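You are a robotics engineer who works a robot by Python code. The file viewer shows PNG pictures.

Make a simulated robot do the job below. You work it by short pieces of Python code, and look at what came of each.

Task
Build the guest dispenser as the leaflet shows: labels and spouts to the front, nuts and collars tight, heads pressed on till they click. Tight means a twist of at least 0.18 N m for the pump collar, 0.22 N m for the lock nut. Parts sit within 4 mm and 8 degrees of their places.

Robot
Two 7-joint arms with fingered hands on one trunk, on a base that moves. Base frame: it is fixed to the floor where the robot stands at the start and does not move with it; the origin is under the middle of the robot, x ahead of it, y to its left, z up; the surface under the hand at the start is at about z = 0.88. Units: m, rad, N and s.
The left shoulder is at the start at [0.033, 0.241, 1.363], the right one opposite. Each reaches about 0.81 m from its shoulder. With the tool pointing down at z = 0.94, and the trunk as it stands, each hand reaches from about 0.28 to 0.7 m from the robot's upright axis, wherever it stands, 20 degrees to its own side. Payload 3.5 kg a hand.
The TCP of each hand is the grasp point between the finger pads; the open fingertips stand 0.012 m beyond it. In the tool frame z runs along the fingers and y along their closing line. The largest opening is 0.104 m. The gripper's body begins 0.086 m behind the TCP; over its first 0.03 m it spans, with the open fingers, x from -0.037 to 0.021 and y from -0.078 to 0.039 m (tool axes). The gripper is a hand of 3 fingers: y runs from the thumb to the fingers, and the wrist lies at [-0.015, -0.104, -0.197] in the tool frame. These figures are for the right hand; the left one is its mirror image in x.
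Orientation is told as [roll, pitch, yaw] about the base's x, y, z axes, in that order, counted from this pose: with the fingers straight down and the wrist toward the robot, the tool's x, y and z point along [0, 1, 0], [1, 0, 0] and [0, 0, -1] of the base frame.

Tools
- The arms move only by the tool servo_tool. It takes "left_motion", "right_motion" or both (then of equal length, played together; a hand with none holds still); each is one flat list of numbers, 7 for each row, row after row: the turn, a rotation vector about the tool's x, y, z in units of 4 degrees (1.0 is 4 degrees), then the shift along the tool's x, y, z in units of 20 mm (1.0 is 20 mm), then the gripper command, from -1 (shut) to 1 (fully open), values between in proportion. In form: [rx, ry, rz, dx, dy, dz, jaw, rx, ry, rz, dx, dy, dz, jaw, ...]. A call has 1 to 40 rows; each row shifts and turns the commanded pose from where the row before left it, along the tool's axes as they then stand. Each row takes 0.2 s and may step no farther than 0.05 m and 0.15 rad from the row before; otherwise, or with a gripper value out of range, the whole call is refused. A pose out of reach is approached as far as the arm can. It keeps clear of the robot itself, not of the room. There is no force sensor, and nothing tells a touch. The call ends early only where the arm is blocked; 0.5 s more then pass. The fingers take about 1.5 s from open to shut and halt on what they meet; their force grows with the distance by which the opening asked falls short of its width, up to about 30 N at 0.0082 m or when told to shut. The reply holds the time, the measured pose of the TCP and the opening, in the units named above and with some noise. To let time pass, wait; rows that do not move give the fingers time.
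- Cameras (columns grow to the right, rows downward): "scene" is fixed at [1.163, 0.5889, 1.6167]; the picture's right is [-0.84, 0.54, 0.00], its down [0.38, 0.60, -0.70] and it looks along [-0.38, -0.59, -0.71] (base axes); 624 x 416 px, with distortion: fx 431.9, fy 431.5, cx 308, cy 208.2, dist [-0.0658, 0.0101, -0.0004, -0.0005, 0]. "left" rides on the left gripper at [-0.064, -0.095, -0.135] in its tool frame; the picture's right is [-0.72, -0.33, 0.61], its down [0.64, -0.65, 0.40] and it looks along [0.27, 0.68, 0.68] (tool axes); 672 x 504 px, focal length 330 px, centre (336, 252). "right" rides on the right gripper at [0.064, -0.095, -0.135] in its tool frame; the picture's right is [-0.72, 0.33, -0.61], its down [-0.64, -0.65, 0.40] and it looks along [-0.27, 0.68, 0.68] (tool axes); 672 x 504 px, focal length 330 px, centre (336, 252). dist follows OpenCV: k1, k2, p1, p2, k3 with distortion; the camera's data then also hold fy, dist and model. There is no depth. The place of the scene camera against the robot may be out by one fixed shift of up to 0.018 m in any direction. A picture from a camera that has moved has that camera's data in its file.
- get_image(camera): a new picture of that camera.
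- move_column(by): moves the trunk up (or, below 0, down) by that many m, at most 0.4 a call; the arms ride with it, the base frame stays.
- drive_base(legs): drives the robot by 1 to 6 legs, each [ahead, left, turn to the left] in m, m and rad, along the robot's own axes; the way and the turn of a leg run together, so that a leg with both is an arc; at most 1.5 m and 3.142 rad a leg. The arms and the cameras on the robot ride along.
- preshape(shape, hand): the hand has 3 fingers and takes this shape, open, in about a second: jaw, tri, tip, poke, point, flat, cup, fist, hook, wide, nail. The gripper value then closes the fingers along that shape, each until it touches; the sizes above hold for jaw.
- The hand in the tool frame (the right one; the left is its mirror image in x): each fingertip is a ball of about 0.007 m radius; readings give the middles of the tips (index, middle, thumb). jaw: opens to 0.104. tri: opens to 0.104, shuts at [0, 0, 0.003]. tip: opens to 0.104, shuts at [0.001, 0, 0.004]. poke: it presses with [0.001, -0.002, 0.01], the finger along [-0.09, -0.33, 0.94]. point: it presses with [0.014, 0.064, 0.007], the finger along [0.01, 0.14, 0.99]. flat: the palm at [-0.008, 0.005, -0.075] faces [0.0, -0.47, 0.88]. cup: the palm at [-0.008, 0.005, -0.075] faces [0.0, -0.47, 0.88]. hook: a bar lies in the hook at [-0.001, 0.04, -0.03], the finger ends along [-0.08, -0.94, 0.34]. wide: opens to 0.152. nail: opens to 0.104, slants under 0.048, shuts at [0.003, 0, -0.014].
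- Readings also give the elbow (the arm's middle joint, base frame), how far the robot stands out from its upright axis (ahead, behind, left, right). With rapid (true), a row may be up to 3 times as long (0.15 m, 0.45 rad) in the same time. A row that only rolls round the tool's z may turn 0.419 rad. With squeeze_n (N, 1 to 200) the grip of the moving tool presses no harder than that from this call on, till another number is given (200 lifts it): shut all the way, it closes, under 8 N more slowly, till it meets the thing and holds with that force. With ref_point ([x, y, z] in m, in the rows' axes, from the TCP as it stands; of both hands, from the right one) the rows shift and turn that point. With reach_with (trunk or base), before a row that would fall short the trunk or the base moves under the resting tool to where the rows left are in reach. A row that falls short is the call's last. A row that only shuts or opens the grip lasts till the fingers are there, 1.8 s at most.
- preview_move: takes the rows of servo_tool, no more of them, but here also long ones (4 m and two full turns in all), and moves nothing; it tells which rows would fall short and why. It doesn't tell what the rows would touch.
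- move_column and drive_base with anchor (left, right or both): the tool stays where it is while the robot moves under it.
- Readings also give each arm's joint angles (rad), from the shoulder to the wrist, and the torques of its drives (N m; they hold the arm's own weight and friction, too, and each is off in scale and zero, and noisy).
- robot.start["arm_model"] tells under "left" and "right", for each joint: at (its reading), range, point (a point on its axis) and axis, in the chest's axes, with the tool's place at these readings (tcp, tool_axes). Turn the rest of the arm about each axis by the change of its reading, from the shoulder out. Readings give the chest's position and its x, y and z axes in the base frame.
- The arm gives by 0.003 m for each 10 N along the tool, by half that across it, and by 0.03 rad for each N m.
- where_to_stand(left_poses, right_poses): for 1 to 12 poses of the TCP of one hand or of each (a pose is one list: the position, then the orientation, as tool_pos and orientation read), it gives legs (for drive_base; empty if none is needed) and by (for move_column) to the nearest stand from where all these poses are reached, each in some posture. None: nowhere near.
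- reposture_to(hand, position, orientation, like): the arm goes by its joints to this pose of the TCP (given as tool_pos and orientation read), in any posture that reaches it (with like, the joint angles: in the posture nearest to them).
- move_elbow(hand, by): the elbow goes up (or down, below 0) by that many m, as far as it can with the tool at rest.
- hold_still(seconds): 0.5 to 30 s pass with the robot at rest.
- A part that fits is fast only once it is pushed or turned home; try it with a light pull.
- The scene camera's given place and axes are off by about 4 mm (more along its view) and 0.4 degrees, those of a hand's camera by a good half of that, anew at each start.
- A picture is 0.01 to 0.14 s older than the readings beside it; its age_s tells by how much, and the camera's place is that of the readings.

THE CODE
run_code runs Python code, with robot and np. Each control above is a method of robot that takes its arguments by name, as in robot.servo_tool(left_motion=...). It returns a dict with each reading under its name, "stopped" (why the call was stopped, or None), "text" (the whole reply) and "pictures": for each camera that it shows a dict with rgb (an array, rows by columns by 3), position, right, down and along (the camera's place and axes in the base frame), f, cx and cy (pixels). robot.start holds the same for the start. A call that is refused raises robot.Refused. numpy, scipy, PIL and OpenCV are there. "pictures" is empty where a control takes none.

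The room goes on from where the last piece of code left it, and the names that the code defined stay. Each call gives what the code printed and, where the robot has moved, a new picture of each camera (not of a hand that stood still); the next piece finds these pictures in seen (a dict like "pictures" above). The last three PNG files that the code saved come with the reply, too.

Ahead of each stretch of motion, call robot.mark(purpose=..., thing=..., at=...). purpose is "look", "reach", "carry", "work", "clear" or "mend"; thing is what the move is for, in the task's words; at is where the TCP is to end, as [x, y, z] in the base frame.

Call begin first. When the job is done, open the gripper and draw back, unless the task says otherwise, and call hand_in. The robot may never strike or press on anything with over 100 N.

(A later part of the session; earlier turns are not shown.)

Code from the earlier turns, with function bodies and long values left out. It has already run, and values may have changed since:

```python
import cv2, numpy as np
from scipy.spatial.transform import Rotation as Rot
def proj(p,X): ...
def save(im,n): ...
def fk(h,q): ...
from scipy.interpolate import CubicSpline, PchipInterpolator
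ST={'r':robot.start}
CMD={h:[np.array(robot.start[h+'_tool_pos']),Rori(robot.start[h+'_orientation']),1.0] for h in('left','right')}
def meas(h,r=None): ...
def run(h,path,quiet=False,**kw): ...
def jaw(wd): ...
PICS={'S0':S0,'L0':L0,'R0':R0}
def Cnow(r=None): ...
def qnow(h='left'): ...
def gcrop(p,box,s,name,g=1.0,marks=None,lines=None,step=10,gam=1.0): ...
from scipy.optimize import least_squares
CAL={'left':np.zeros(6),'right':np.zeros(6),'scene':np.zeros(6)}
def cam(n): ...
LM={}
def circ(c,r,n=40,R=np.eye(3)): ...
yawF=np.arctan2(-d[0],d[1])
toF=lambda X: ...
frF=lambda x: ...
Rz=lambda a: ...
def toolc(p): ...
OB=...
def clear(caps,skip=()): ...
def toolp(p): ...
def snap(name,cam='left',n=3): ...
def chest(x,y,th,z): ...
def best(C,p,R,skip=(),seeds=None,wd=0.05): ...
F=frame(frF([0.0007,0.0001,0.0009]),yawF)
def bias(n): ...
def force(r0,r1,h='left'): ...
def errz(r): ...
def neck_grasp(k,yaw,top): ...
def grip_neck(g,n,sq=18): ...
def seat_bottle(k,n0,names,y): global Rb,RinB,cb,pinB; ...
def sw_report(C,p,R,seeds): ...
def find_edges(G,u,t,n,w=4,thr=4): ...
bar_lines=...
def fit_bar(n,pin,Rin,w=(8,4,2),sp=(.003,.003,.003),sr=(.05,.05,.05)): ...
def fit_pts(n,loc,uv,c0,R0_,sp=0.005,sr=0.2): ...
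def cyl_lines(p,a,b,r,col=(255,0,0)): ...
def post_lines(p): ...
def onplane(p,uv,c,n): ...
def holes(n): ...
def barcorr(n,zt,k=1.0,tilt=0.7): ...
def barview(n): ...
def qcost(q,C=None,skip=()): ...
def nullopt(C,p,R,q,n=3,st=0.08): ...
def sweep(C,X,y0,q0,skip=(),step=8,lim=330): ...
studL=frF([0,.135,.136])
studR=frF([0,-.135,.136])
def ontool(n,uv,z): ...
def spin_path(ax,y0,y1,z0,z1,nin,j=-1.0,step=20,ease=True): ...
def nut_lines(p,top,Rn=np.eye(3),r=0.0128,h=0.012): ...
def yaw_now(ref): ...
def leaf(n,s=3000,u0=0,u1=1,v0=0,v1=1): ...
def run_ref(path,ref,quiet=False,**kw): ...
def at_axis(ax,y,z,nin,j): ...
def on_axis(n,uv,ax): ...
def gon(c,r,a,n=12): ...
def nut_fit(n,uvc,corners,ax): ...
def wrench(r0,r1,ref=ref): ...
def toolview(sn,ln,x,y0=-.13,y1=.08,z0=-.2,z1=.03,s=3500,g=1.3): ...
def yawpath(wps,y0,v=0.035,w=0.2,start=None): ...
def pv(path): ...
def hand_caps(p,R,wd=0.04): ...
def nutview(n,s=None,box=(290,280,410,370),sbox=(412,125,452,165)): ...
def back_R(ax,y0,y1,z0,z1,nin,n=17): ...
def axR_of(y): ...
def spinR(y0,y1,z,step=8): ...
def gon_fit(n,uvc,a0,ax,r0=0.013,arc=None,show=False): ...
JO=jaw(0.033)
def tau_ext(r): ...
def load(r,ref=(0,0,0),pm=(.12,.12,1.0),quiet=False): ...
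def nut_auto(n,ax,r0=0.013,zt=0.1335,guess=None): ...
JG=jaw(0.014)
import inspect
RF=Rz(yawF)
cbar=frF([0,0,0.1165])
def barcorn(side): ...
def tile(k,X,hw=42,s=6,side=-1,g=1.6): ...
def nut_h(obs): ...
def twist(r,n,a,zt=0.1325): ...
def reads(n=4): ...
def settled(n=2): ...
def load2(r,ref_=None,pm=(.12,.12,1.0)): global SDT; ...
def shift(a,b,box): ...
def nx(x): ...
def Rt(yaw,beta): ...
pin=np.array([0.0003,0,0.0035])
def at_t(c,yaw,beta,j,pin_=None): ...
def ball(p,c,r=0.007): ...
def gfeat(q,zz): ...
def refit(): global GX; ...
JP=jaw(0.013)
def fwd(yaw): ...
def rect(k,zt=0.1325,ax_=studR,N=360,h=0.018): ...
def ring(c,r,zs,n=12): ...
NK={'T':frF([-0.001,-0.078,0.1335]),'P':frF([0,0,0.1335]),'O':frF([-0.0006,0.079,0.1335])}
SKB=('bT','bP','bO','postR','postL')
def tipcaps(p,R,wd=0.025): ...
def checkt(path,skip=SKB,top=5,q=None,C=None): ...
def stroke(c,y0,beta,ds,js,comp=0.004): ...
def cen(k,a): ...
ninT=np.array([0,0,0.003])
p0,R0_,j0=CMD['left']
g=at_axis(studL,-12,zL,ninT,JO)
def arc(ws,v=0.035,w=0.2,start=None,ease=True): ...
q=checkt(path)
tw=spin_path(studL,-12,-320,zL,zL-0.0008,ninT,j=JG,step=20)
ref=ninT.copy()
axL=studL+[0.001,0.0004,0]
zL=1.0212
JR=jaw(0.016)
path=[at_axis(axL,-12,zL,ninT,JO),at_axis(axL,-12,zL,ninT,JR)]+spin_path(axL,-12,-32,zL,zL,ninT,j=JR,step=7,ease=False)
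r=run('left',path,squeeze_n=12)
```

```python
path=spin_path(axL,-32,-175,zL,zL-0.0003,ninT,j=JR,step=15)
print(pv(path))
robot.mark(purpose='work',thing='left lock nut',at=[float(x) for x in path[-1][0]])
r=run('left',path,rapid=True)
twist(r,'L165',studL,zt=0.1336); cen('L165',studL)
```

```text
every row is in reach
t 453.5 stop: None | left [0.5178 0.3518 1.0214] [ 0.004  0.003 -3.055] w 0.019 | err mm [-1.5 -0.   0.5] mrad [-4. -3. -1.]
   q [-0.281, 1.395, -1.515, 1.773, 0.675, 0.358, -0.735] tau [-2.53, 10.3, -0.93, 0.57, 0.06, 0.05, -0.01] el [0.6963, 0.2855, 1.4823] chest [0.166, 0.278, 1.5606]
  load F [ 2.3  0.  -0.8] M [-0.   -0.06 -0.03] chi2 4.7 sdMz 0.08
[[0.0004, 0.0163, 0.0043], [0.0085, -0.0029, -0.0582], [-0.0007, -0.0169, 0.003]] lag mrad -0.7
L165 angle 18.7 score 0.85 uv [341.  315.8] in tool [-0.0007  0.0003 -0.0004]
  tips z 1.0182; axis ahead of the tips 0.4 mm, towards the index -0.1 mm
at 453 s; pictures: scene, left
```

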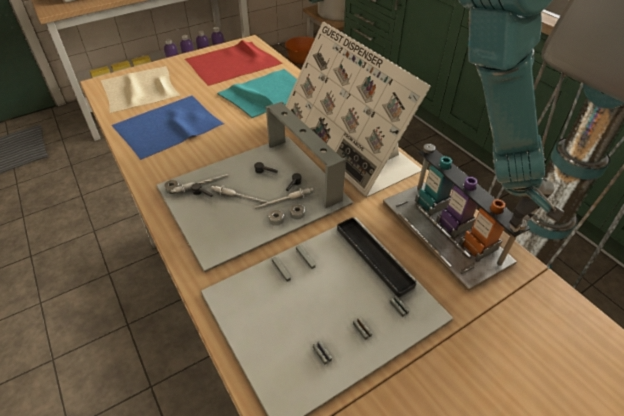

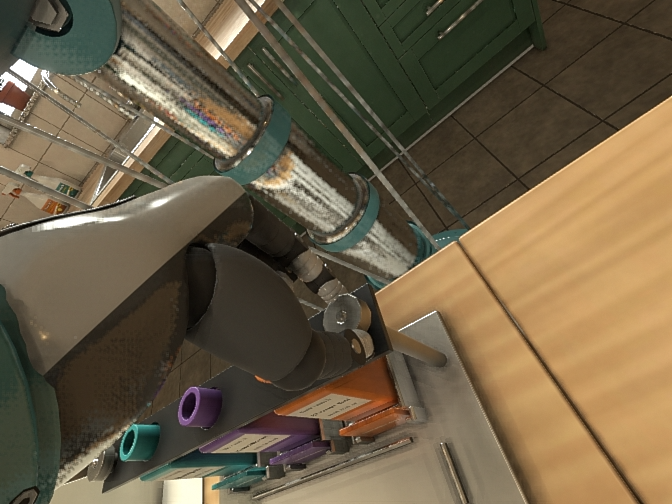

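```python
for e in(-360,-345,-330):
    path=spin_path(axL,-175,e,zL-0.0002,zL-0.0003,ninT,j=JR,step=15); tx=pv(path); print(e,tx)
    if tx.startswith('every'): break
checkt(path); yE=e
robot.mark(purpose='work',thing='left lock nut',at=[float(x) for x in path[-1][0]])
r=run('left',path,rapid=True)
twist(r,'L166',studL,zt=0.133); cen('L166',studL)
```

```text
-360 left hand would fall short: row 14 (row 14: joint 3, 5 at its end (1 is at the shoulder); short by 0.001 m and 0.105 rad; another posture of the arm reaches the last pose
-345 every row is in reach
  clearance [((0.015, 3), ('idx2', 'bar')), ((0.016, 7), ('th', 'nO')), ((0.025, 4), ('th', 'bar')), ((0.043, 1), ('idx2', 'nO')), ((0.043, 1), ('midt', 'bar'))] q end [ 0.52  0.73 -2.54  2.05 -2.82  1.59  0.9 ]
t 457.0 stop: None | left [0.5166 0.3515 1.0229] [0.002 0.002 0.258] w 0.0186 | err mm [-2.7 -0.3  2. ] mrad [ 1.  2. -4.]
   q [0.449, 0.789, -2.419, 2.053, -2.864, 1.627, 0.808] tau [1.67, 3.25, -0.2, 3.48, -0.46, 1.04, 0.12] el [0.6092, 0.1891, 1.3472] chest [0.168, 0.2789, 1.5609]
  load F [-1.7 -3.2  2.2] M [-0.09 -0.   -0.15] chi2 3.0 sdMz 0.07
[[0.0004, 0.0163, 0.0043], [0.0085, -0.0029, -0.0582], [-0.0007, -0.0169, 0.003]] lag mrad -3.8
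L166 angle 28.2 score 0.77 uv [340.6 317.1] in tool [0.0006 0.0009 0.0011]
  tips z 1.0192; axis ahead of the tips 0.0 mm, towards the index 1.3 mm
at 457 s; pictures: scene, left
```

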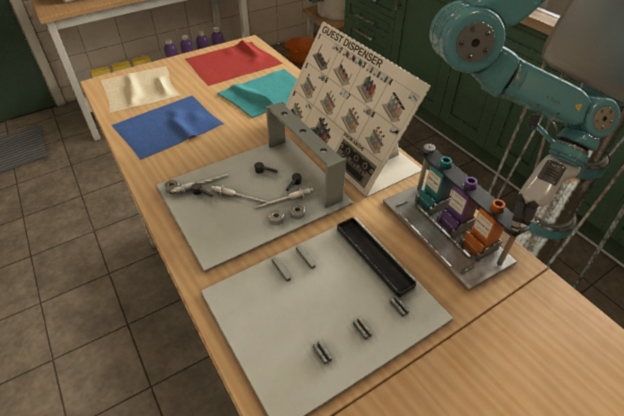

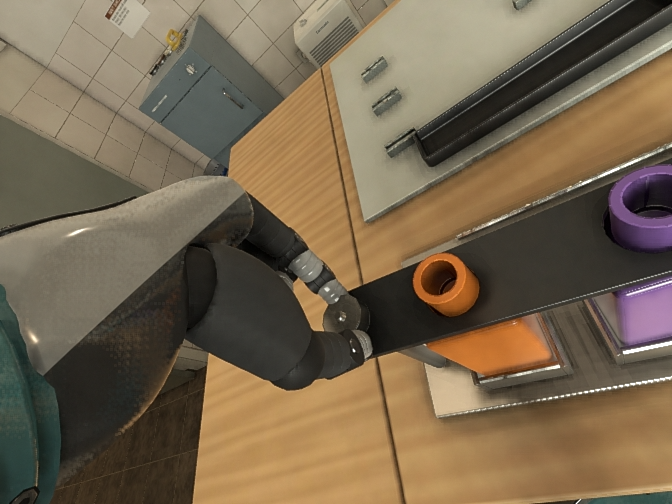

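```python
path=[at_axis(axL,-345,zL,ninT,JO)]+spin_path(axL,-345,-110,zL+0.003,zL+0.003,ninT,j=JO,step=22)+[at_axis(axL,-110,zL-0.0003,ninT,JO)]
print(pv(path),len(path)); checkt(path)
print(pv(path+spin_path(axL,-110,-330,zL,zL,ninT,j=JR,step=15)))
robot.mark(purpose='reach',thing='left lock nut',at=[float(x) for x in path[-1][0]])
r=run('left',path,rapid=True)
twist(r,'L167',studL,zt=0.133); cen('L167',studL)
```

```text
every row is in reach 14
  clearance [((0.012, 14), ('idx2', 'nO')), ((0.015, 14), ('idx2', 'bar')), ((0.017, 5), ('th', 'nO')), ((0.027, 1), ('th', 'bar')), ((0.03, 14), ('idx', 'nO'))] q end [-1.11  1.11 -0.74  1.73  1.36  0.77 -0.73]
every row is in reach
t 461.7 stop: None | left [0.5186 0.3511 1.0222] [ 0.     0.005 -1.918] w 0.0339 | err mm [-0.7 -0.7  1.3] mrad [ 5. -2.  2.]
   q [-0.878, 1.187, -1.063, 1.737, 1.489, 0.894, -0.764] tau [-4.93, 4.87, -1.58, 1.61, -0.26, 0.51, 0.06] el [0.6753, 0.3632, 1.4685] chest [0.1675, 0.2776, 1.5619]
  load F [-0.3 -0.2 -0.8] M [-0.   -0.05  0.01] chi2 0.7 sdMz 0.07
[[0.0012, 0.0247, 0.0035], [0.0078, -0.0031, -0.0484], [0.0004, -0.0239, 0.0028]] lag mrad 1.9
L167 angle 27.6 score 0.48 uv [343.7 316.5] in tool [-0.0013 -0.0001  0.0011]
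  tips z 1.0196; axis ahead of the tips -1.0 mm, towards the index -0.3 mm
at 462 s; pictures: scene, left
```

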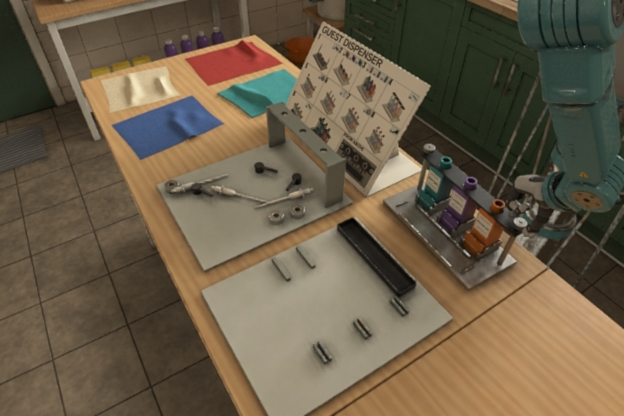

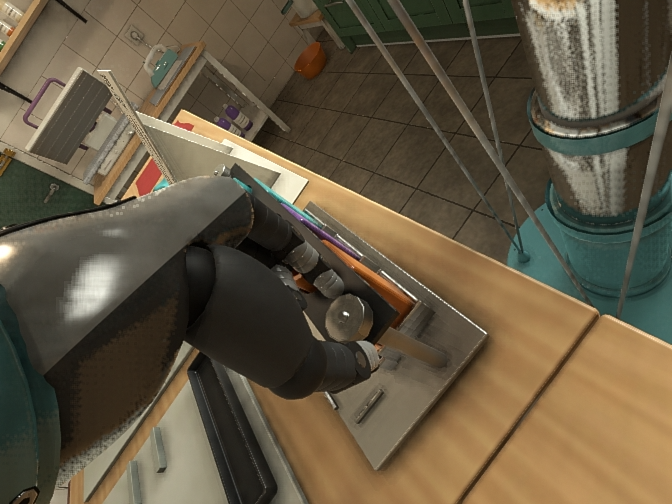

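```python
axL2=axL+[-0.0006,0.0002,0]; zL=1.0206
robot.mark(purpose='work',thing='left lock nut',at=[float(x) for x in at_axis(axL2,-200,zL,ninT,JR)[0]])
y=-110; a0=27.6; first=True
for i,d in enumerate((75,45,45,45)):
    path=([at_axis(axL2,y,zL,ninT,JO),at_axis(axL2,y,zL,ninT,JR)] if first else [])+spin_path(axL2,y,y-d,zL,zL,ninT,j=JR,step=15); first=False
    r=run('left',path,rapid=True,quiet=True,squeeze_n=12); y-=d; k='L168'+'abcd'[i]; snap(k); a,X=nut_auto(k,studL,zt=0.1328); load(r,ref)
    lag=(a-(a0-d)+8)%30-8; a0=a; tp=r['left_fingertips']; print('  yaw',y,'lag',round(lag,1),tp[0],tp[2],r['left_tool_pos'])
    if lag>6 or tp[0][0]-tp[2][0]>0.004: break
```

```text
L168a angle 7.4 score 1.19 uv [342.5 316.6] in tool [-0.0009 -0.0001  0.0004]
  load F [0.4 2.1 1.3] M [ 0.02  0.02 -0.15] chi2 2.6 sdMz 0.08
  yaw -185 lag -5.2 [0.0002, 0.0158, 0.0038] [-0.0035, -0.0172, 0.0027] [0.5171, 0.35, 1.0214]
L168b angle 21.3 score 1.04 uv [332.7 326.2] in tool [ 0.0069 -0.0007  0.0007]
  load F [-8.4 -6.3  0.5] M [-0.04  0.08 -0.05] chi2 5.9 sdMz 0.07
  yaw -230 lag -1.1 [-0.0021, 0.014, 0.0028] [-0.0029, -0.0164, 0.0017] [0.5219, 0.3559, 1.0212]
L168c angle 12.4 score 1.41 uv [334.7 322.9] in tool [ 0.0046 -0.0005 -0.    ]
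  load F [-9.7 -1.6 -0.4] M [0.03 0.01 0.09] chi2 1.7 sdMz 0.07
  yaw -275 lag 6.1 [-0.0012, 0.0102, 0.0025] [-0.004, -0.0088, 0.0009] [0.5226, 0.3514, 1.0209]
at 467 s; pictures: scene, left
```

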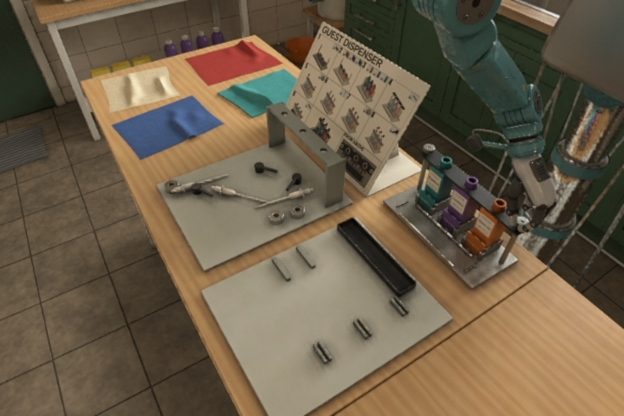

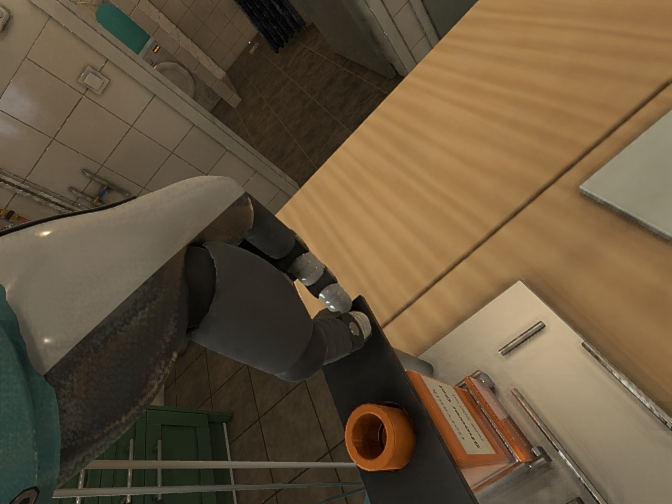

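```python
cL=np.r_[studL[:2],1.0178]+[0.0004,0.0004,-0.0008]
pm_,Rm_=meas('left'); p0,R0_,_=CMD['left']
a=(p0+(pm_-p0)*0.6,R0_,JO)
g=at_t(cL,-203,60,jaw(0.032))
path=[a]+arc([(a[0],-275,0,JO),(p0+[0.002,0.001,0.016],-265,6,jaw(0.038)),(g[0]+[0.001,0.004,0.02],-215,36,jaw(0.038))],v=0.015,w=0.2)
pathB=arc([(path[-1][0],-215,36,jaw(0.038)),(g[0]+[0.001,0.003,0.012],-205,55,jaw(0.036)),(g[0],-203,60,jaw(0.032))],v=0.01,w=0.14)
tw=stroke(cL,-203,60,(1,3,12,24,24,12,4),(JP,JP,JP,JP,JP,JP,jaw(0.033)))
print(pv(path+pathB+tw),len(path),len(pathB)); q=checkt(path); q=checkt(pathB,q=q); checkt(tw,q=q)
robot.mark(purpose='reach',thing='left lock nut',at=[float(x) for x in g[0]])
r=run('left',path,rapid=True); ST['r']=robot.hold_still(seconds=0.5); snap('L169'); save(rect('L169',ax_=studL),'a.png')
```

```text
every row is in reach 9 5
  clearance [((0.014, 1), ('th', 'nO')), ((0.022, 1), ('idx2', 'bar')), ((0.025, 1), ('th', 'bar')), ((0.045, 1), ('midt', 'bar')), ((0.052, 1), ('idx', 'bar'))] q end [-0.19  1.35 -1.72  1.56  0.41  0.74 -1.42]
  clearance [((0.01, 5), ('idx2', 'bar')), ((0.018, 5), ('th', 'bar')), ((0.039, 5), ('idx', 'bar')), ((0.039, 5), ('midt', 'bar')), ((0.056, 5), ('th', 'nO'))] q end [-0.39  0.96 -1.64  0.91  0.6   1.43 -1.62]
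  clearance [((0.006, 7), ('th', 'nO')), ((0.01, 1), ('idx2', 'bar')), ((0.01, 7), ('th', 'bar')), ((0.034, 6), ('idx', 'bar')), ((0.035, 6), ('midt', 'bar'))] q end [ 0.49  1.09 -2.15  1.29 -0.74  1.04 -1.15]
t 469.6 stop: None | left [0.5203 0.3561 1.0403] [0.628 0.002 2.536] w 0.0389 | err mm [-0.6 -2.7  1.8] mrad [-1. -2.  5.]
   q [-0.326, 1.349, -1.56, 1.557, 0.353, 0.726, -1.37] tau [-3.27, 9.01, -1.7, 0.61, -0.12, 0.8, 0.04] el [0.6956, 0.2982, 1.4723] chest [0.1664, 0.2779, 1.5618]
L169 angle 15.3 score 1.25 uv [371. 324.] in tool [-0.006  -0.0026  0.0196]
at 470 s; pictures: scene, left, a.png
```

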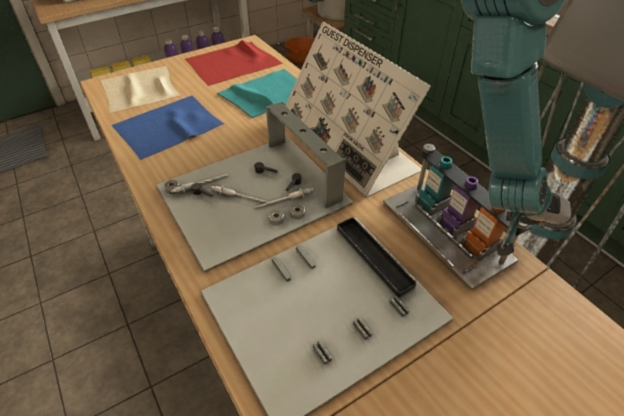

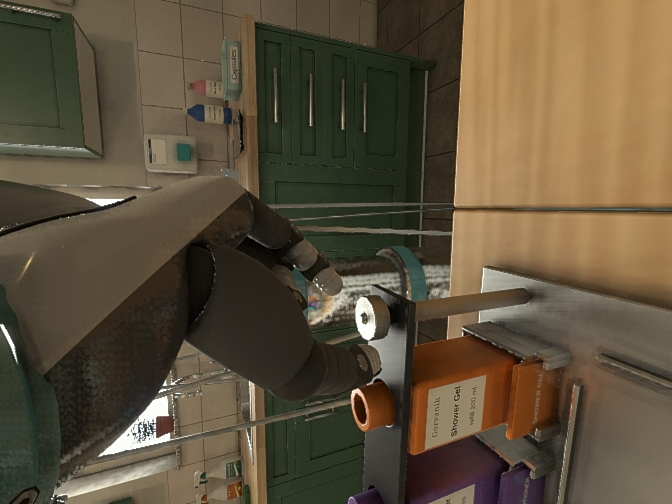

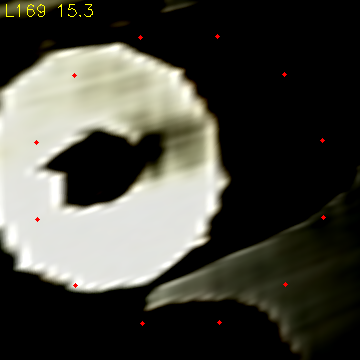

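```python
p=cam('L169'); t,R=toolp(p); tips=np.array(ST['r']['left_fingertips']); X=np.r_[studL[:2],1.0215]
print(t,meas('left')[0],toolc(PICS['L169']['raw'])[0])
gcrop(p,(330,270,450,440),6,'a.png',g=1.2,gam=0.8,lines=[circ(X,0.013),circ(X-[0,0,0.009],0.013),circ(NK['O'],0.012)]+[(ball(p,t+R@x),(0,255,255)) for x in tips[[0,2]]]+[(np.array(barcorn(1)),(255,0,0))])
```

```text
[0.5204 0.3569 1.0406] [0.5199 0.3562 1.0403] [0.5209 0.3576 1.0409]
at 470 s; pictures: a.png
```

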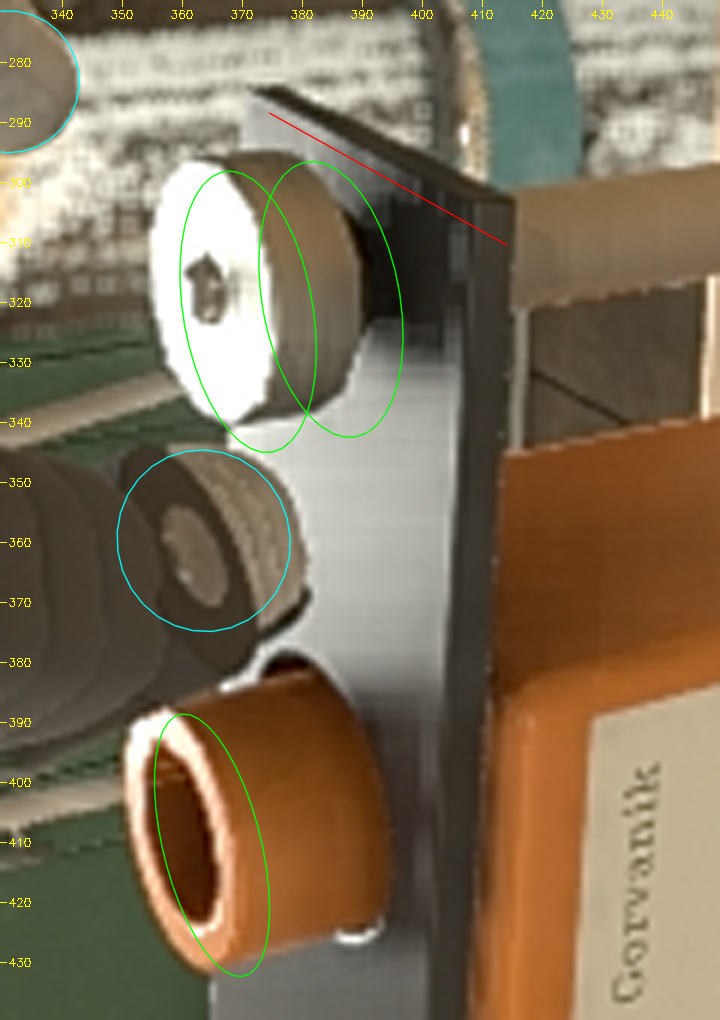

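```python
snap('S82','scene',8); b_=PICS['S82']['f32'].mean(2); a_=PICS['S78']['f32'].mean(2)
for nm,box in(('base front',(400,205,470,275)),('teal',(415,150,455,200)),('tray',(330,215,420,300))): print(nm,shift(a_,b_,box))
snap('L170',n=3); print(shift(PICS['L169']['f32'].mean(2),PICS['L170']['f32'].mean(2),(380,280,560,440)))
print(ST['r']['robot x, y, heading'],ST['r']['chest position'],ST['r']['chest axes'])
C=Cnow(); t,R,P,A=fk('left',qnow()); print('fk',C[0]+C[1]@t, 'meas',meas('left')[0])
p=cam('L170')
save(np.array(gcrop(p,(330,230,672,504),3,None,lines=[circ(X,0.013),circ(NK['O'],0.012),circ(NK['P'],0.012)]+post_lines(p)+bar_lines(cbar,RF)[:12])),'a.png')
print(CAL)
```

```text
base front (array([ 1.14, -0.05], dtype=float32), 0.826)
teal (array([-0.09, -0.11], dtype=float32), 0.975)
tray (array([-0.04, -0.19], dtype=float32), 0.99)
(array([-0.,  0.], dtype=float32), 1.0)
[0.1671, 0.2762, -1.554] [0.1664, 0.278, 1.5618] [[0.0165, -0.9999, -0.0021], [0.9999, 0.0165, 0.0], [0.0, -0.0021, 1.0]]
fk [0.5188 0.3575 1.0393] meas [0.5199 0.3562 1.0403]
{'left': array([ 0.0028, -0.0008, -0.0027, -0.0019,  0.0012, -0.0021]), 'right': array([ 0.0013,  0.0005,  0.0004, -0.0065, -0.001 ,  0.002 ]), 'scene': array([ 0.0041,  0.0042, -0.0108,  0.0042,  0.0034,  0.0066])}
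at 470 s; pictures: a.png
```

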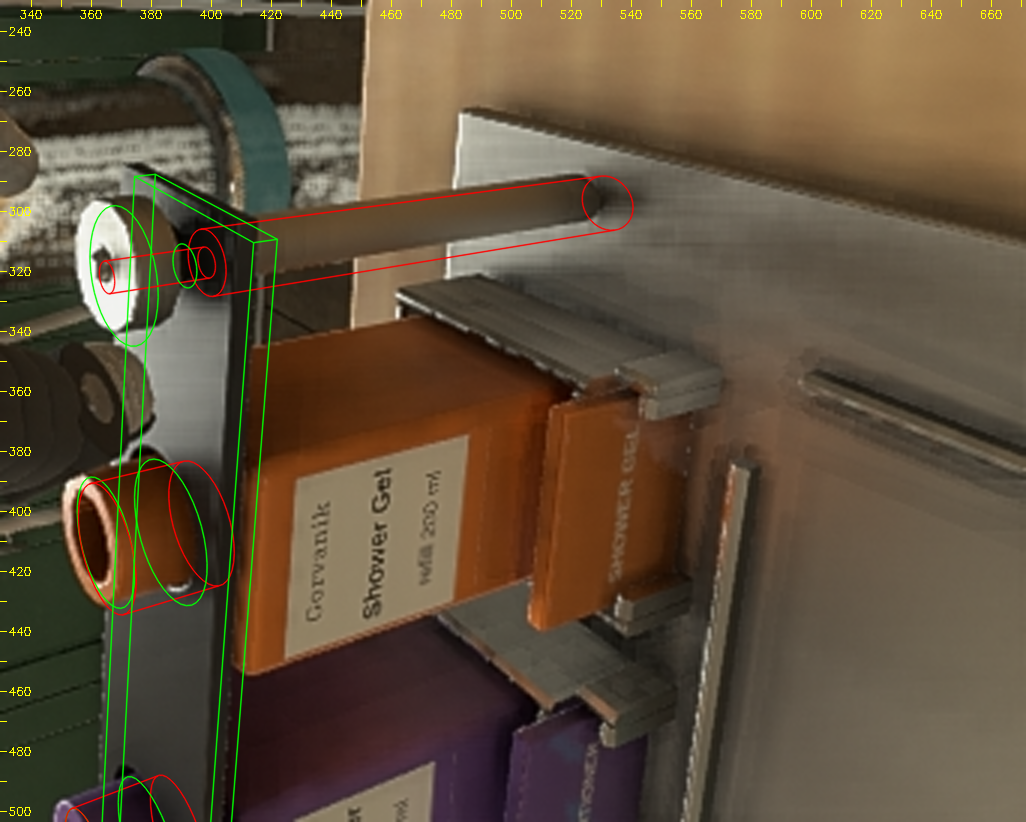

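```python
print({k:np.round(v,4) for k,v in LM.items()})
a=gcrop(p,(345,275,425,350),9,None,g=1.2,gam=0.8); b=gcrop(p,(475,255,555,330),9,None,g=1.2,gam=0.8); save(np.hstack([a,b]),'a.png')
```

```text
{'FR': array([0.5985, 0.0606, 0.8888]), 'FL': array([0.6197, 0.3583, 0.8889]), 'BR': array([0.4588, 0.0709, 0.8883]), 'studR': array([0.499 , 0.0822, 1.0245]), 'barh1': array([0.7893, 0.236 , 0.8928]), 'barh2': array([1.0548, 0.1881, 0.8925]), 'nut1': array([0.9508, 0.0928, 0.9016]), 'nut2': array([0.7223, 0.3589, 0.9006]), 'sh3': array([ 0.7043, -0.2249,  1.0176]), 'tealtop': array([ 0.8682, -0.2643,  1.0224]), 'purtop': array([ 0.9244, -0.0932,  1.0219]), 'ortop': array([ 0.9663, -0.0213,  1.0217]), 'trRnl': array([0.6649, 0.0234, 0.8801]), 'trLnr': array([0.6922, 0.0679, 0.8804]), 'col1': array([ 0.7994, -0.0132,  0.904 ]), 'sh1': array([ 0.7075, -0.0445,  1.0177]), 'sh2': array([ 0.706 , -0.1345,  1.0176]), 'studL': array([0.5177, 0.3513, 1.0244])}
at 470 s; pictures: a.png
```

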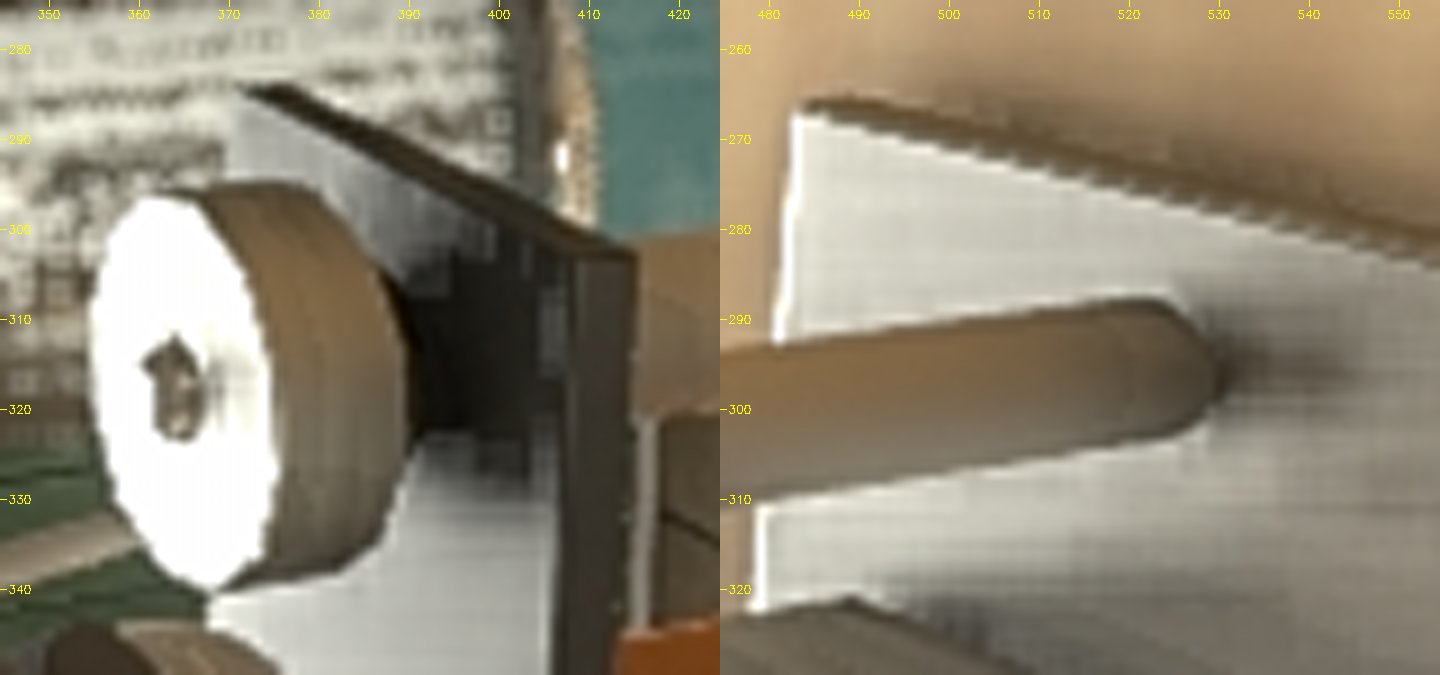

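```python
def locate(k,P,uv,sp=0.004,sr=0.003):
    p=cam(k); P=np.array(P); uv=np.array(uv,float)
    def un(x):
        q=dict(p); Rr=Rot.from_rotvec(x[3:]).as_matrix(); t,_=toolp(p); q['position']=t+Rr@(p['position']-t)+x[:3]
        for a in('right','down','along'): q[a]=Rr@p[a]
        return q
    s=least_squares(lambda x:np.r_[((proj(un(x),P)-uv)/0.5).ravel(),x[:3]/sp,x[3:]/sr],np.zeros(6),x_scale=[.001]*3+[.003]*3)
    sd=np.sqrt(np.diag(np.linalg.inv(s.jac.T@s.jac))); print('hand is off its reading by mm',np.round(s.x[:3]*1e3,1),'sd',np.round(sd[:3]*1e3,1),'mrad',np.round(s.x[3:]*1e3,1),'res',np.round(s.fun[:-6]*.5,1)); return s.x[:3]
print(toF(LM['BR']),toF(LM['FL']),toF(LM['FR']))
PL=[frF(x) for x in([0,.135,.133],[.0205,.1465,.119],[-.0205,.1465,.119],[0,.135,0],[-.0388,.149,0])]
d=locate('L170',PL,[(365.2,318.2),(408.7,303.2),(370.5,284.7),(522.8,295.7),(482.5,267.5)])
print('true - cmd',(toolp(cam('L170'))[0]+d-CMD['left'][0])*1e3)
```

```text
[-0.0389 -0.1491 -0.0003] [0.1007 0.1492 0.0002] [ 0.1012 -0.1492  0.0001]
hand is off its reading by mm [ 7.8 -0.9  1.7] sd [0.9 0.3 0.6] mrad [ 9.4 -4.  -5.7] res [ 0.6 -2.3 -0.9  2.7 -0.   1.  -0.  -0.5  0.8 -1.6]
true - cmd [ 7.2622 -2.7611  3.816 ]
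at 470 s; pictures: none, as the robot has not moved
```

```python
def base_lines():
    return [np.array([frF(x) for x in([.101,-.149,0],[.101,.149,0],[-.039,.149,0],[-.039,-.149,0],[.101,-.149,0])])]
a=gcrop(cam('S81'),(375,135,545,305),4,None,lines=base_lines()); b=gcrop(cam('S82'),(375,135,545,305),4,None,lines=base_lines()); save(np.hstack([a,b]),'a.png')
for nm,box in(('FR corner',(378,195,405,225)),('FL corner',(455,265,500,295)),('front edge',(410,235,460,275))): print(nm,shift(a_,b_,box))
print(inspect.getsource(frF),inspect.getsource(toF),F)
```

```text
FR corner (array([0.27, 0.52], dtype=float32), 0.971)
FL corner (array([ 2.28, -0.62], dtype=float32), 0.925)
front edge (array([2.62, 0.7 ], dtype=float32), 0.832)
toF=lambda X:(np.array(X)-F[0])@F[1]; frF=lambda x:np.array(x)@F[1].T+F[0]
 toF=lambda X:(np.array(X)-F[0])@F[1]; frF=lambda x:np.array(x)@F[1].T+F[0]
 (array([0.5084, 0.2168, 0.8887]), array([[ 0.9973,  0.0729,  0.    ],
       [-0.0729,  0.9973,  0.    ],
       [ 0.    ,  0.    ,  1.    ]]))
at 470 s; pictures: a.png
```

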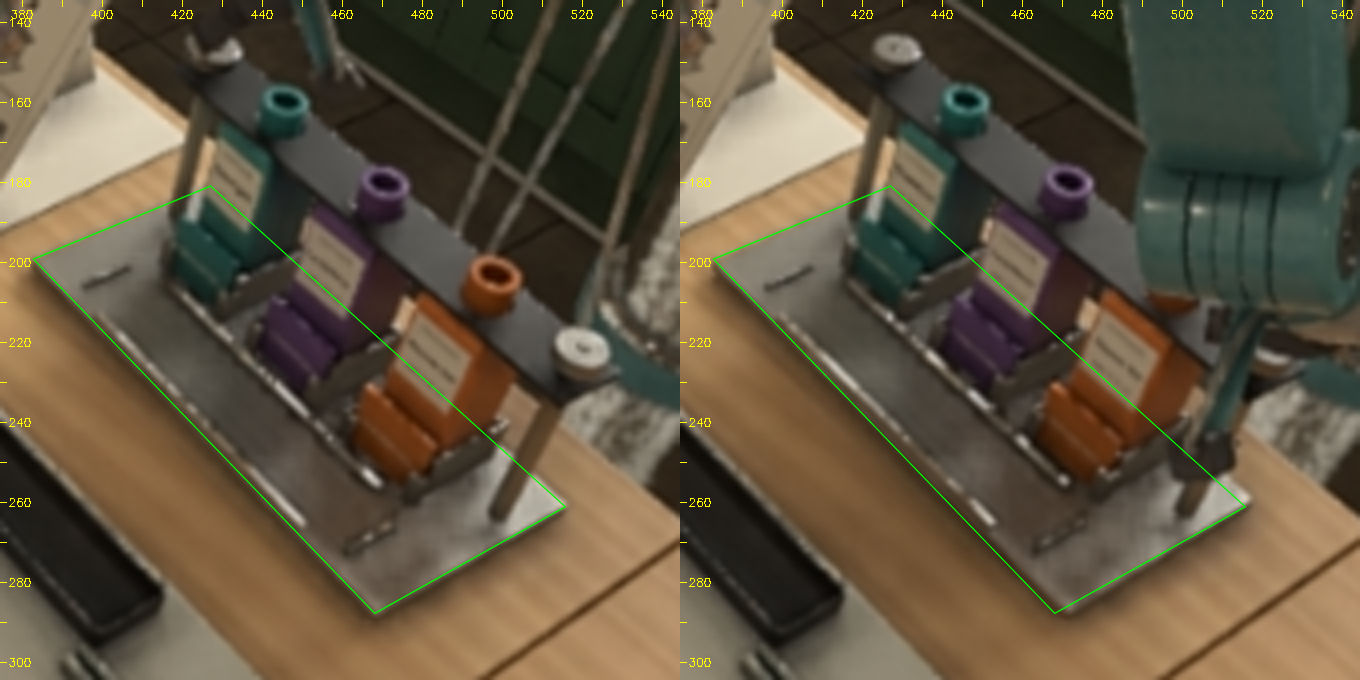

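```python
def refit_F(s0,s1,hand=(),feats=None,hw=9):
    global F,yawF,studR,studL,RF,cbar
    A_=PICS[s0]['f32'].mean(2); B_=PICS[s1]['f32'].mean(2); g0=shift(A_,B_,(250,330,380,400))[0]; ps=cam(s1); D=[]
    for x in feats or([0,-.078,.13],[0,0,.13],[.101,-.149,0],[.101,.149,0],[0,.135,0.003],[.072,-.118,0],[.072,.118,0],[.028,0,.07],[.028,-.078,.07],[.028,.078,.07]):
        u=proj(ps,frF(x)); a,b=np.round(u).astype(int)
        try: s,cc=shift(A_,B_,(a-hw,b-hw,a+hw,b+hw))
        except Exception: continue
        if cc>0.93: D.append((np.array(x,float),u+s-g0))
    def un(x): return F[0]+[x[0],x[1],0],Rz(yawF+x[2])
    def f(x):
        c,R=un(x); res=[(proj(ps,c+R@X)-u)/0.2 for X,u in D]
        for k,P,uv,sd in hand: res+=[(proj(cam(k),c+R@X-x[3:6])-np.array(u))/s for X,u,s in zip(np.array(P),uv,sd)]
        return np.concatenate(res+[x[3:6]/0.001])
    s=least_squares(f,np.zeros(6),x_scale=[.001,.001,.01,.001,.001,.001],loss='soft_l1'); print(len(D),'move mm',np.round(s.x[:2]*1e3,1),'deg',round(np.degrees(s.x[2]),2),'hand off',np.round(s.x[3:]*1e3,1),'res',np.round(s.fun,1))
    return un(s.x),yawF+s.x[2]
PLF=[[0,.135,.133],[.0205,.1465,.119],[-.0205,.1465,.119],[0,.135,0],[-.0388,.149,0]]
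Fn,yn=refit_F('S81','S82',hand=[('L170',PLF,[(365.2,318.2),(408.7,303.2),(370.5,284.7),(522.8,295.7),(482.5,267.5)],(.7,2,2,.8,.8))])
Fn0,yn0=refit_F('S81','S82')
```

```text
5 move mm [-2.5 -0.4] deg 1.26 hand off [1.4 0.1 0.5] res [-0.4 -0.2 -1.  -0.6 -0.   0.2  0.8  0.6  1.  -0.4 -0.6  0.  -1.   2.1 -0.5  1.6  0.9 -0.3  1.1 -1.1  1.4  0.1  0.5]
5 move mm [-2.5 -0.4] deg 1.22 hand off [0. 0. 0.] res [-0.2 -0.1 -1.  -0.5 -0.4  0.3  0.9  0.6  0.9 -0.3  0.   0.   0. ]
at 470 s; pictures: none, as the robot has not moved
```

```python
def setF(Fn,yn):
    global F,yawF,studR,studL,RF,cbar
    a,b=toF(studR),toF(studL); old=F; F=(np.array(Fn[0]),np.array(Fn[1])); yawF=yn; studR,studL=frF(a),frF(b); RF=Rz(yawF); cbar=frF([0,0,0.1165])
    mv=lambda P:((P-old[0])@old[1])@F[1].T+F[0]
    for k in NK: NK[k]=mv(NK[k])
    for k in OB:
        if k in('postR','postL','bT','bP','bO','bar') or k[0] in 'ncp' and k[1:] in('T','P','O'): OB[k]=(mv(OB[k][0]),OB[k][1])
    print(F[0],yawF,studR,studL)
setF(Fn,yn)
save(rect('L169',ax_=studL),'b.png')
cL=np.r_[studL[:2],1.0178]+[0.0,0.0015,-0.0012]
p0,R0_,j0=CMD['left']; g=at_t(cL,-182,60,jaw(0.032))
pathB=arc([(p0,-215,36,j0),(g[0]+[0.001,0.003,0.012],-186,55,jaw(0.036)),(g[0],-182,60,jaw(0.032))],v=0.01,w=0.14)
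tw=stroke(cL,-182,60,(1,3,12,24,24,8,4),(JP,JP,JP,JP,JP,JP,jaw(0.033)))
print(pv(pathB+tw),len(pathB)); q=checkt(pathB); checkt(tw,q=q)
robot.mark(purpose='reach',thing='left lock nut',at=[float(x) for x in g[0]])
r=run('left',pathB,rapid=True); snap('L171'); cen('L171',studL)
p=cam('L171'); t,R=toolp(p); tips=np.array(ST['r']['left_fingertips']); X=np.r_[studL[:2],1.0217]
gcrop(p,(295,235,560,385),5,'a.png',g=1.4,gam=0.8,lines=[circ(X,0.013),circ(X-[0,0,0.009],0.013)]+[(ball(p,t+R@x),(0,255,255)) for x in tips[[0,2]]]+cyl_lines(p,frF([0,.135,0]),frF([0,.135,.114]),.0057))
```

```text
[0.5059 0.2164 0.8887] -0.05088037732142564 [0.499  0.0816 1.0247] [0.5128 0.3512 1.0247]
L169 angle 22.7 score 0.24 uv [364.3 317.9] in tool [-0.0031  0.0046  0.0217]
every row is in reach 7
  clearance [((0.01, 7), ('idx2', 'bar')), ((0.018, 7), ('th', 'bar')), ((0.036, 7), ('idx', 'bar')), ((0.037, 7), ('midt', 'bar')), ((0.055, 7), ('idx2', 'nO'))] q end [-0.6   0.85 -1.41  0.92  0.78  1.48 -1.61]
  clearance [((0.008, 1), ('idx2', 'bar')), ((0.013, 7), ('th', 'bar')), ((0.022, 7), ('th', 'nO')), ((0.035, 1), ('idx', 'bar')), ((0.037, 1), ('midt', 'bar'))] q end [ 0.13  1.12 -1.85  1.13 -0.35  1.11 -1.36]
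t 472.0 stop: None | left [0.5111 0.3557 1.0213] [1.043 0.003 3.112] w 0.0327 | err mm [-1.8 -0.2  3.2] mrad [ 4. -3.  5.]
   q [-0.614, 0.864, -1.384, 0.956, 0.77, 1.454, -1.616] tau [-6.76, 6.59, -1.83, 0.27, -0.24, 0.83, 0.04] el [0.6165, 0.3879, 1.383] chest [0.1665, 0.2781, 1.5618]
  tips z 1.0184; axis ahead of the tips 1.5 mm, towards the index -1.7 mm
at 472 s; pictures: scene, left, b.png, a.png
```

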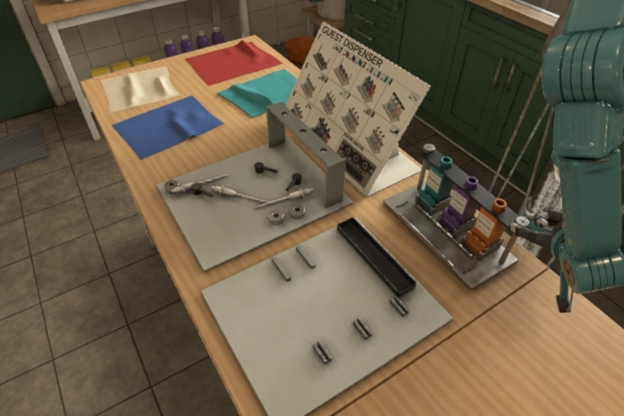

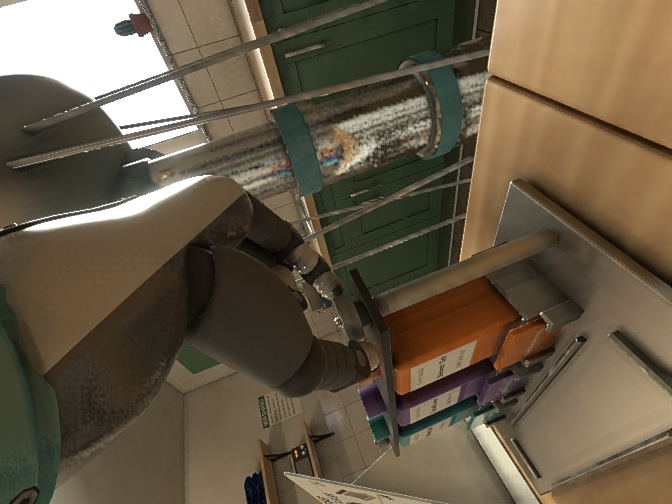

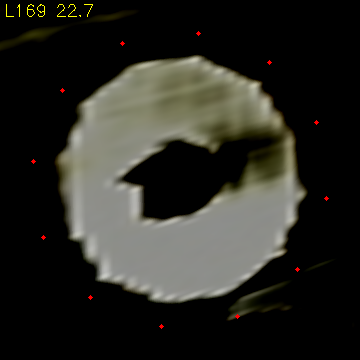

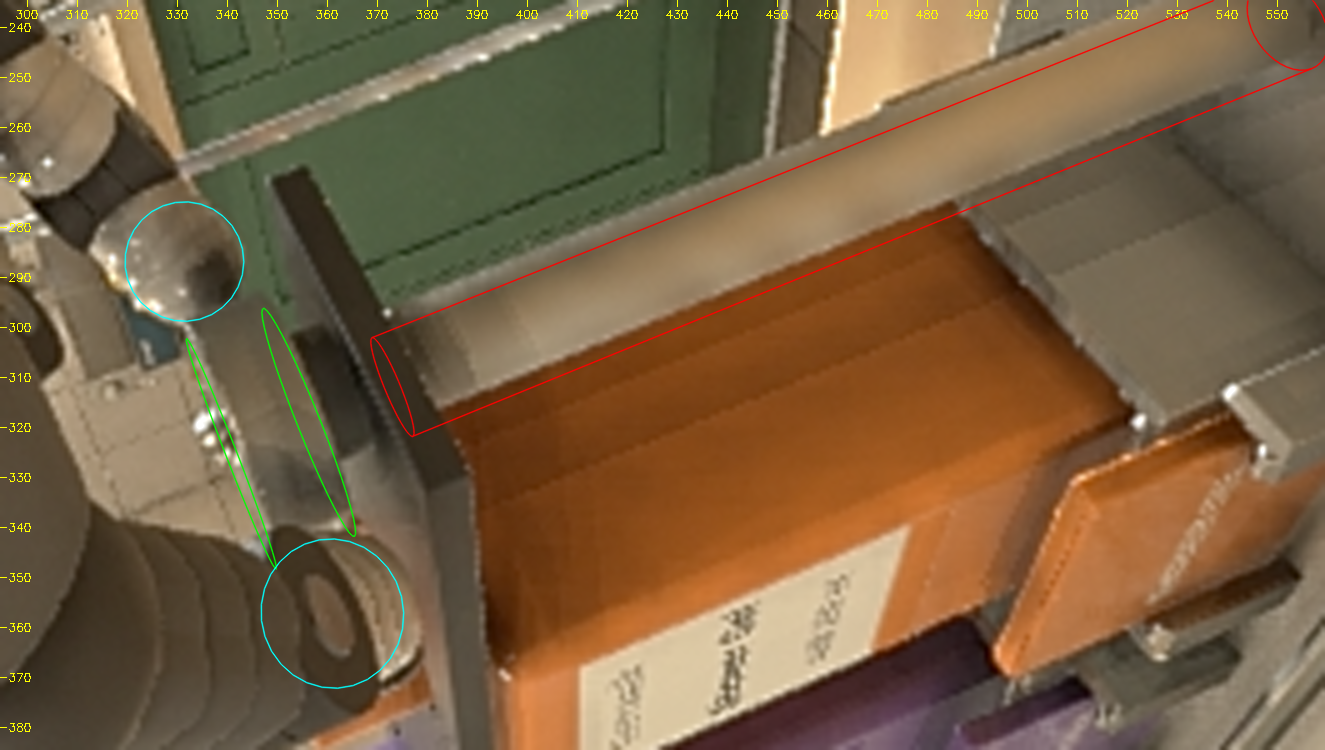

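```python
cL2=cL+fwd(-182)*0.0006+[0.0004,0,-0.0004]
path=[at_t(cL2,-182,60,jaw(0.026))]+stroke(cL2,-182,60,(1,3,12,24,24,8),(JP,JP,JP,JP,JP,jaw(0.033)))+[at_t(cL2,-254,60,jaw(0.034))]
print(pv(path))
robot.mark(purpose='work',thing='left lock nut',at=[float(x) for x in path[-1][0]])
r=run('left',path,rapid=True,squeeze_n=30); print(r['left_fingertips']); cen(None,studL)
snap('S83','scene',8); Fn,yn=refit_F('S82','S83')
```

```text
every row is in reach
t 475.0 stop: None | left [0.5153 0.3518 1.0179] [1.044 0.001 1.852] w 0.0356 | err mm [-0.9 -1.2  0.2] mrad [-0. -3.  2.]
   q [0.026, 1.127, -1.726, 1.114, -0.332, 1.126, -1.358] tau [-1.55, 9.92, -0.76, -0.34, 0.01, 1.07, 0.04] el [0.669, 0.2688, 1.4075] chest [0.1666, 0.2782, 1.5618]
[[-0.0008, 0.0247, 0.0037], [0.0085, -0.0045, -0.0476], [0.0001, -0.0253, 0.0024]]
  tips z 1.0161; axis ahead of the tips 0.1 mm, towards the index 0.4 mm
4 move mm [-0.1 -0.1] deg 0.08 hand off [0. 0. 0.] res [ 0.  -0.3  0.5  0.3  0.   0.2 -0.6 -0.3  0.   0.   0. ]
at 475 s; pictures: scene, left
```

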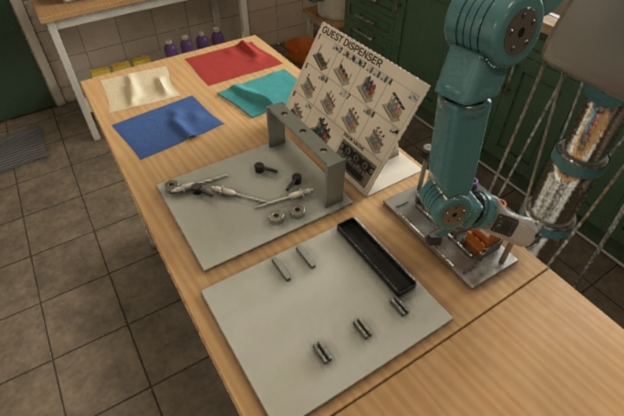

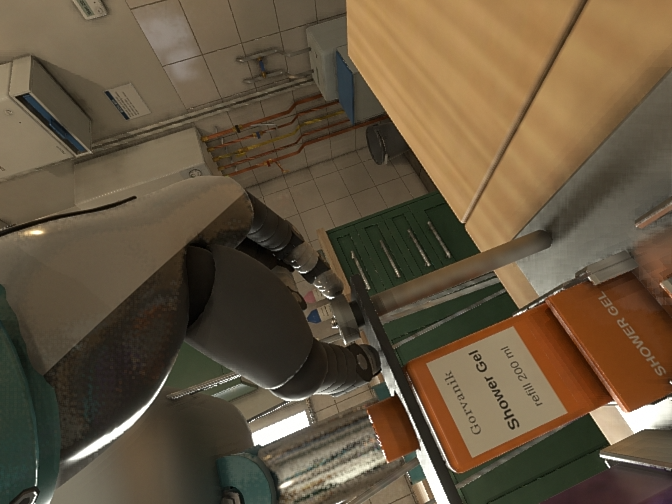

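```python
p0,R0_,j0=CMD['left']; pv_=np.r_[studL[:2]+[0.002,0.007],1.039]
path=arc([(p0,-254,60,j0),(p0+[0.001,0.001,0.013],-245,52,jaw(0.037)),(pv_,-215,36,jaw(0.038))],v=0.012,w=0.16)
print(pv(path),len(path)); checkt(path)
robot.mark(purpose='look',thing='left lock nut',at=[float(x) for x in pv_])
r=run('left',path,rapid=True); ST['r']=robot.hold_still(seconds=0.5); snap('L172'); save(np.hstack([rect(k,ax_=studL) for k in('L169','L172')]),'a.png')
```

```text
every row is in reach 7
  clearance [((0.021, 1), ('th', 'bar')), ((0.022, 1), ('idx2', 'bar')), ((0.028, 1), ('th', 'nO')), ((0.043, 1), ('midt', 'bar')), ((0.047, 1), ('idx', 'bar'))] q end [-0.28  1.35 -1.62  1.57  0.38  0.71 -1.39]
t 476.9 stop: None | left [0.514  0.3577 1.0408] [0.62  0.003 2.535] w 0.0385 | err mm [-0.8 -0.5  1.8] mrad [ 5. -7.  4.]
   q [-0.297, 1.351, -1.595, 1.587, 0.375, 0.693, -1.391] tau [-2.73, 9.54, -2.02, 0.68, -0.27, 0.82, 0.1] el [0.697, 0.2924, 1.47] chest [0.1665, 0.2781, 1.5618]
L169 angle 22.7 score 0.24 uv [364.3 317.9] in tool [-0.0031  0.0046  0.0217]
L172 angle 1.1 score 0.26 uv [369.8 321.5] in tool [-0.0058 -0.0005  0.0201]
at 477 s; pictures: scene, left, a.png
```

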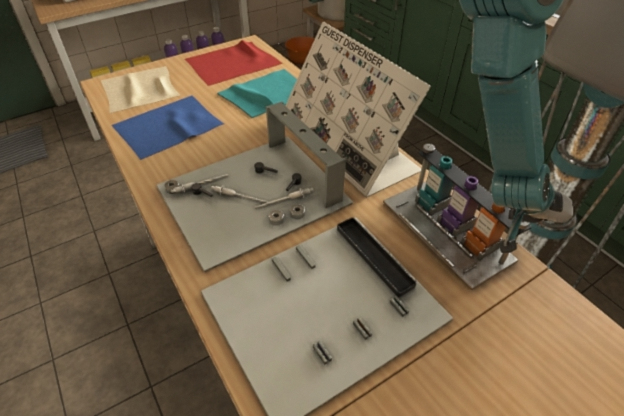

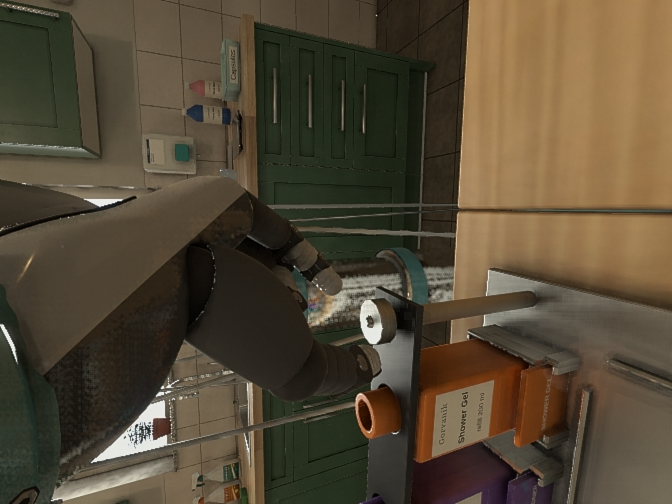

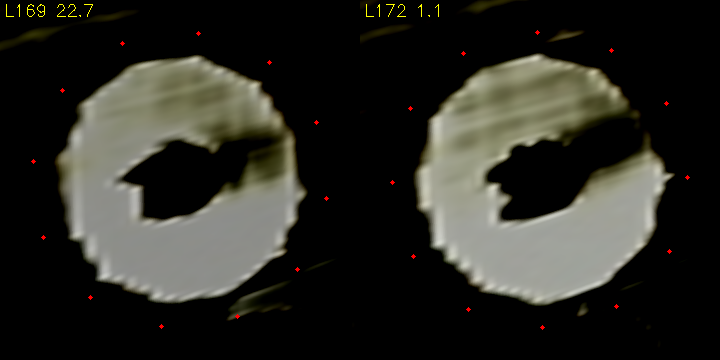

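```python
p0,R0_,j0=CMD['left']; g=at_t(cL2,-182,60,jaw(0.032))
pathB=arc([(p0,-215,36,j0),(g[0]+[0.001,0.003,0.012],-186,55,jaw(0.036)),(g[0],-182,60,jaw(0.032))],v=0.01,w=0.14)
print(pv(pathB))
robot.mark(purpose='reach',thing='left lock nut',at=[float(x) for x in g[0]])
r=run('left',pathB,rapid=True); snap('L173'); cen('L173',studL)
print(shift(PICS['L171']['f32'].mean(2),PICS['L173']['f32'].mean(2),(345,262,400,335)),shift(PICS['L171']['f32'].mean(2),PICS['L173']['f32'].mean(2),(500,215,580,275)))
p=cam('L173'); t,R=toolp(p); tips=np.array(ST['r']['left_fingertips']); X=np.r_[studL[:2],1.0217]
gcrop(p,(295,255,425,385),7,'a.png',g=1.4,gam=0.8,lines=[circ(X,0.013),circ(X-[0,0,0.009],0.013)]+[(ball(p,t+R@x),(0,255,255)) for x in tips[[0,2]]])
```

```text
every row is in reach
t 479.3 stop: None | left [0.5128 0.3532 1.0192] [1.044 0.003 3.109] w 0.0301 | err mm [-0.5 -2.1  1.5] mrad [ 3. -3.  2.]
   q [-0.576, 0.869, -1.459, 0.956, 0.817, 1.47, -1.634] tau [-6.26, 6.91, -1.86, 0.28, -0.25, 0.8, 0.05] el [0.6186, 0.381, 1.3777] chest [0.1673, 0.2774, 1.562]
  tips z 1.0176; axis ahead of the tips 0.2 mm, towards the index 0.1 mm
(array([-2.44, -0.5 ], dtype=float32), 0.926) (array([-2.21, -0.55], dtype=float32), 0.98)
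at 479 s; pictures: scene, left, a.png
```

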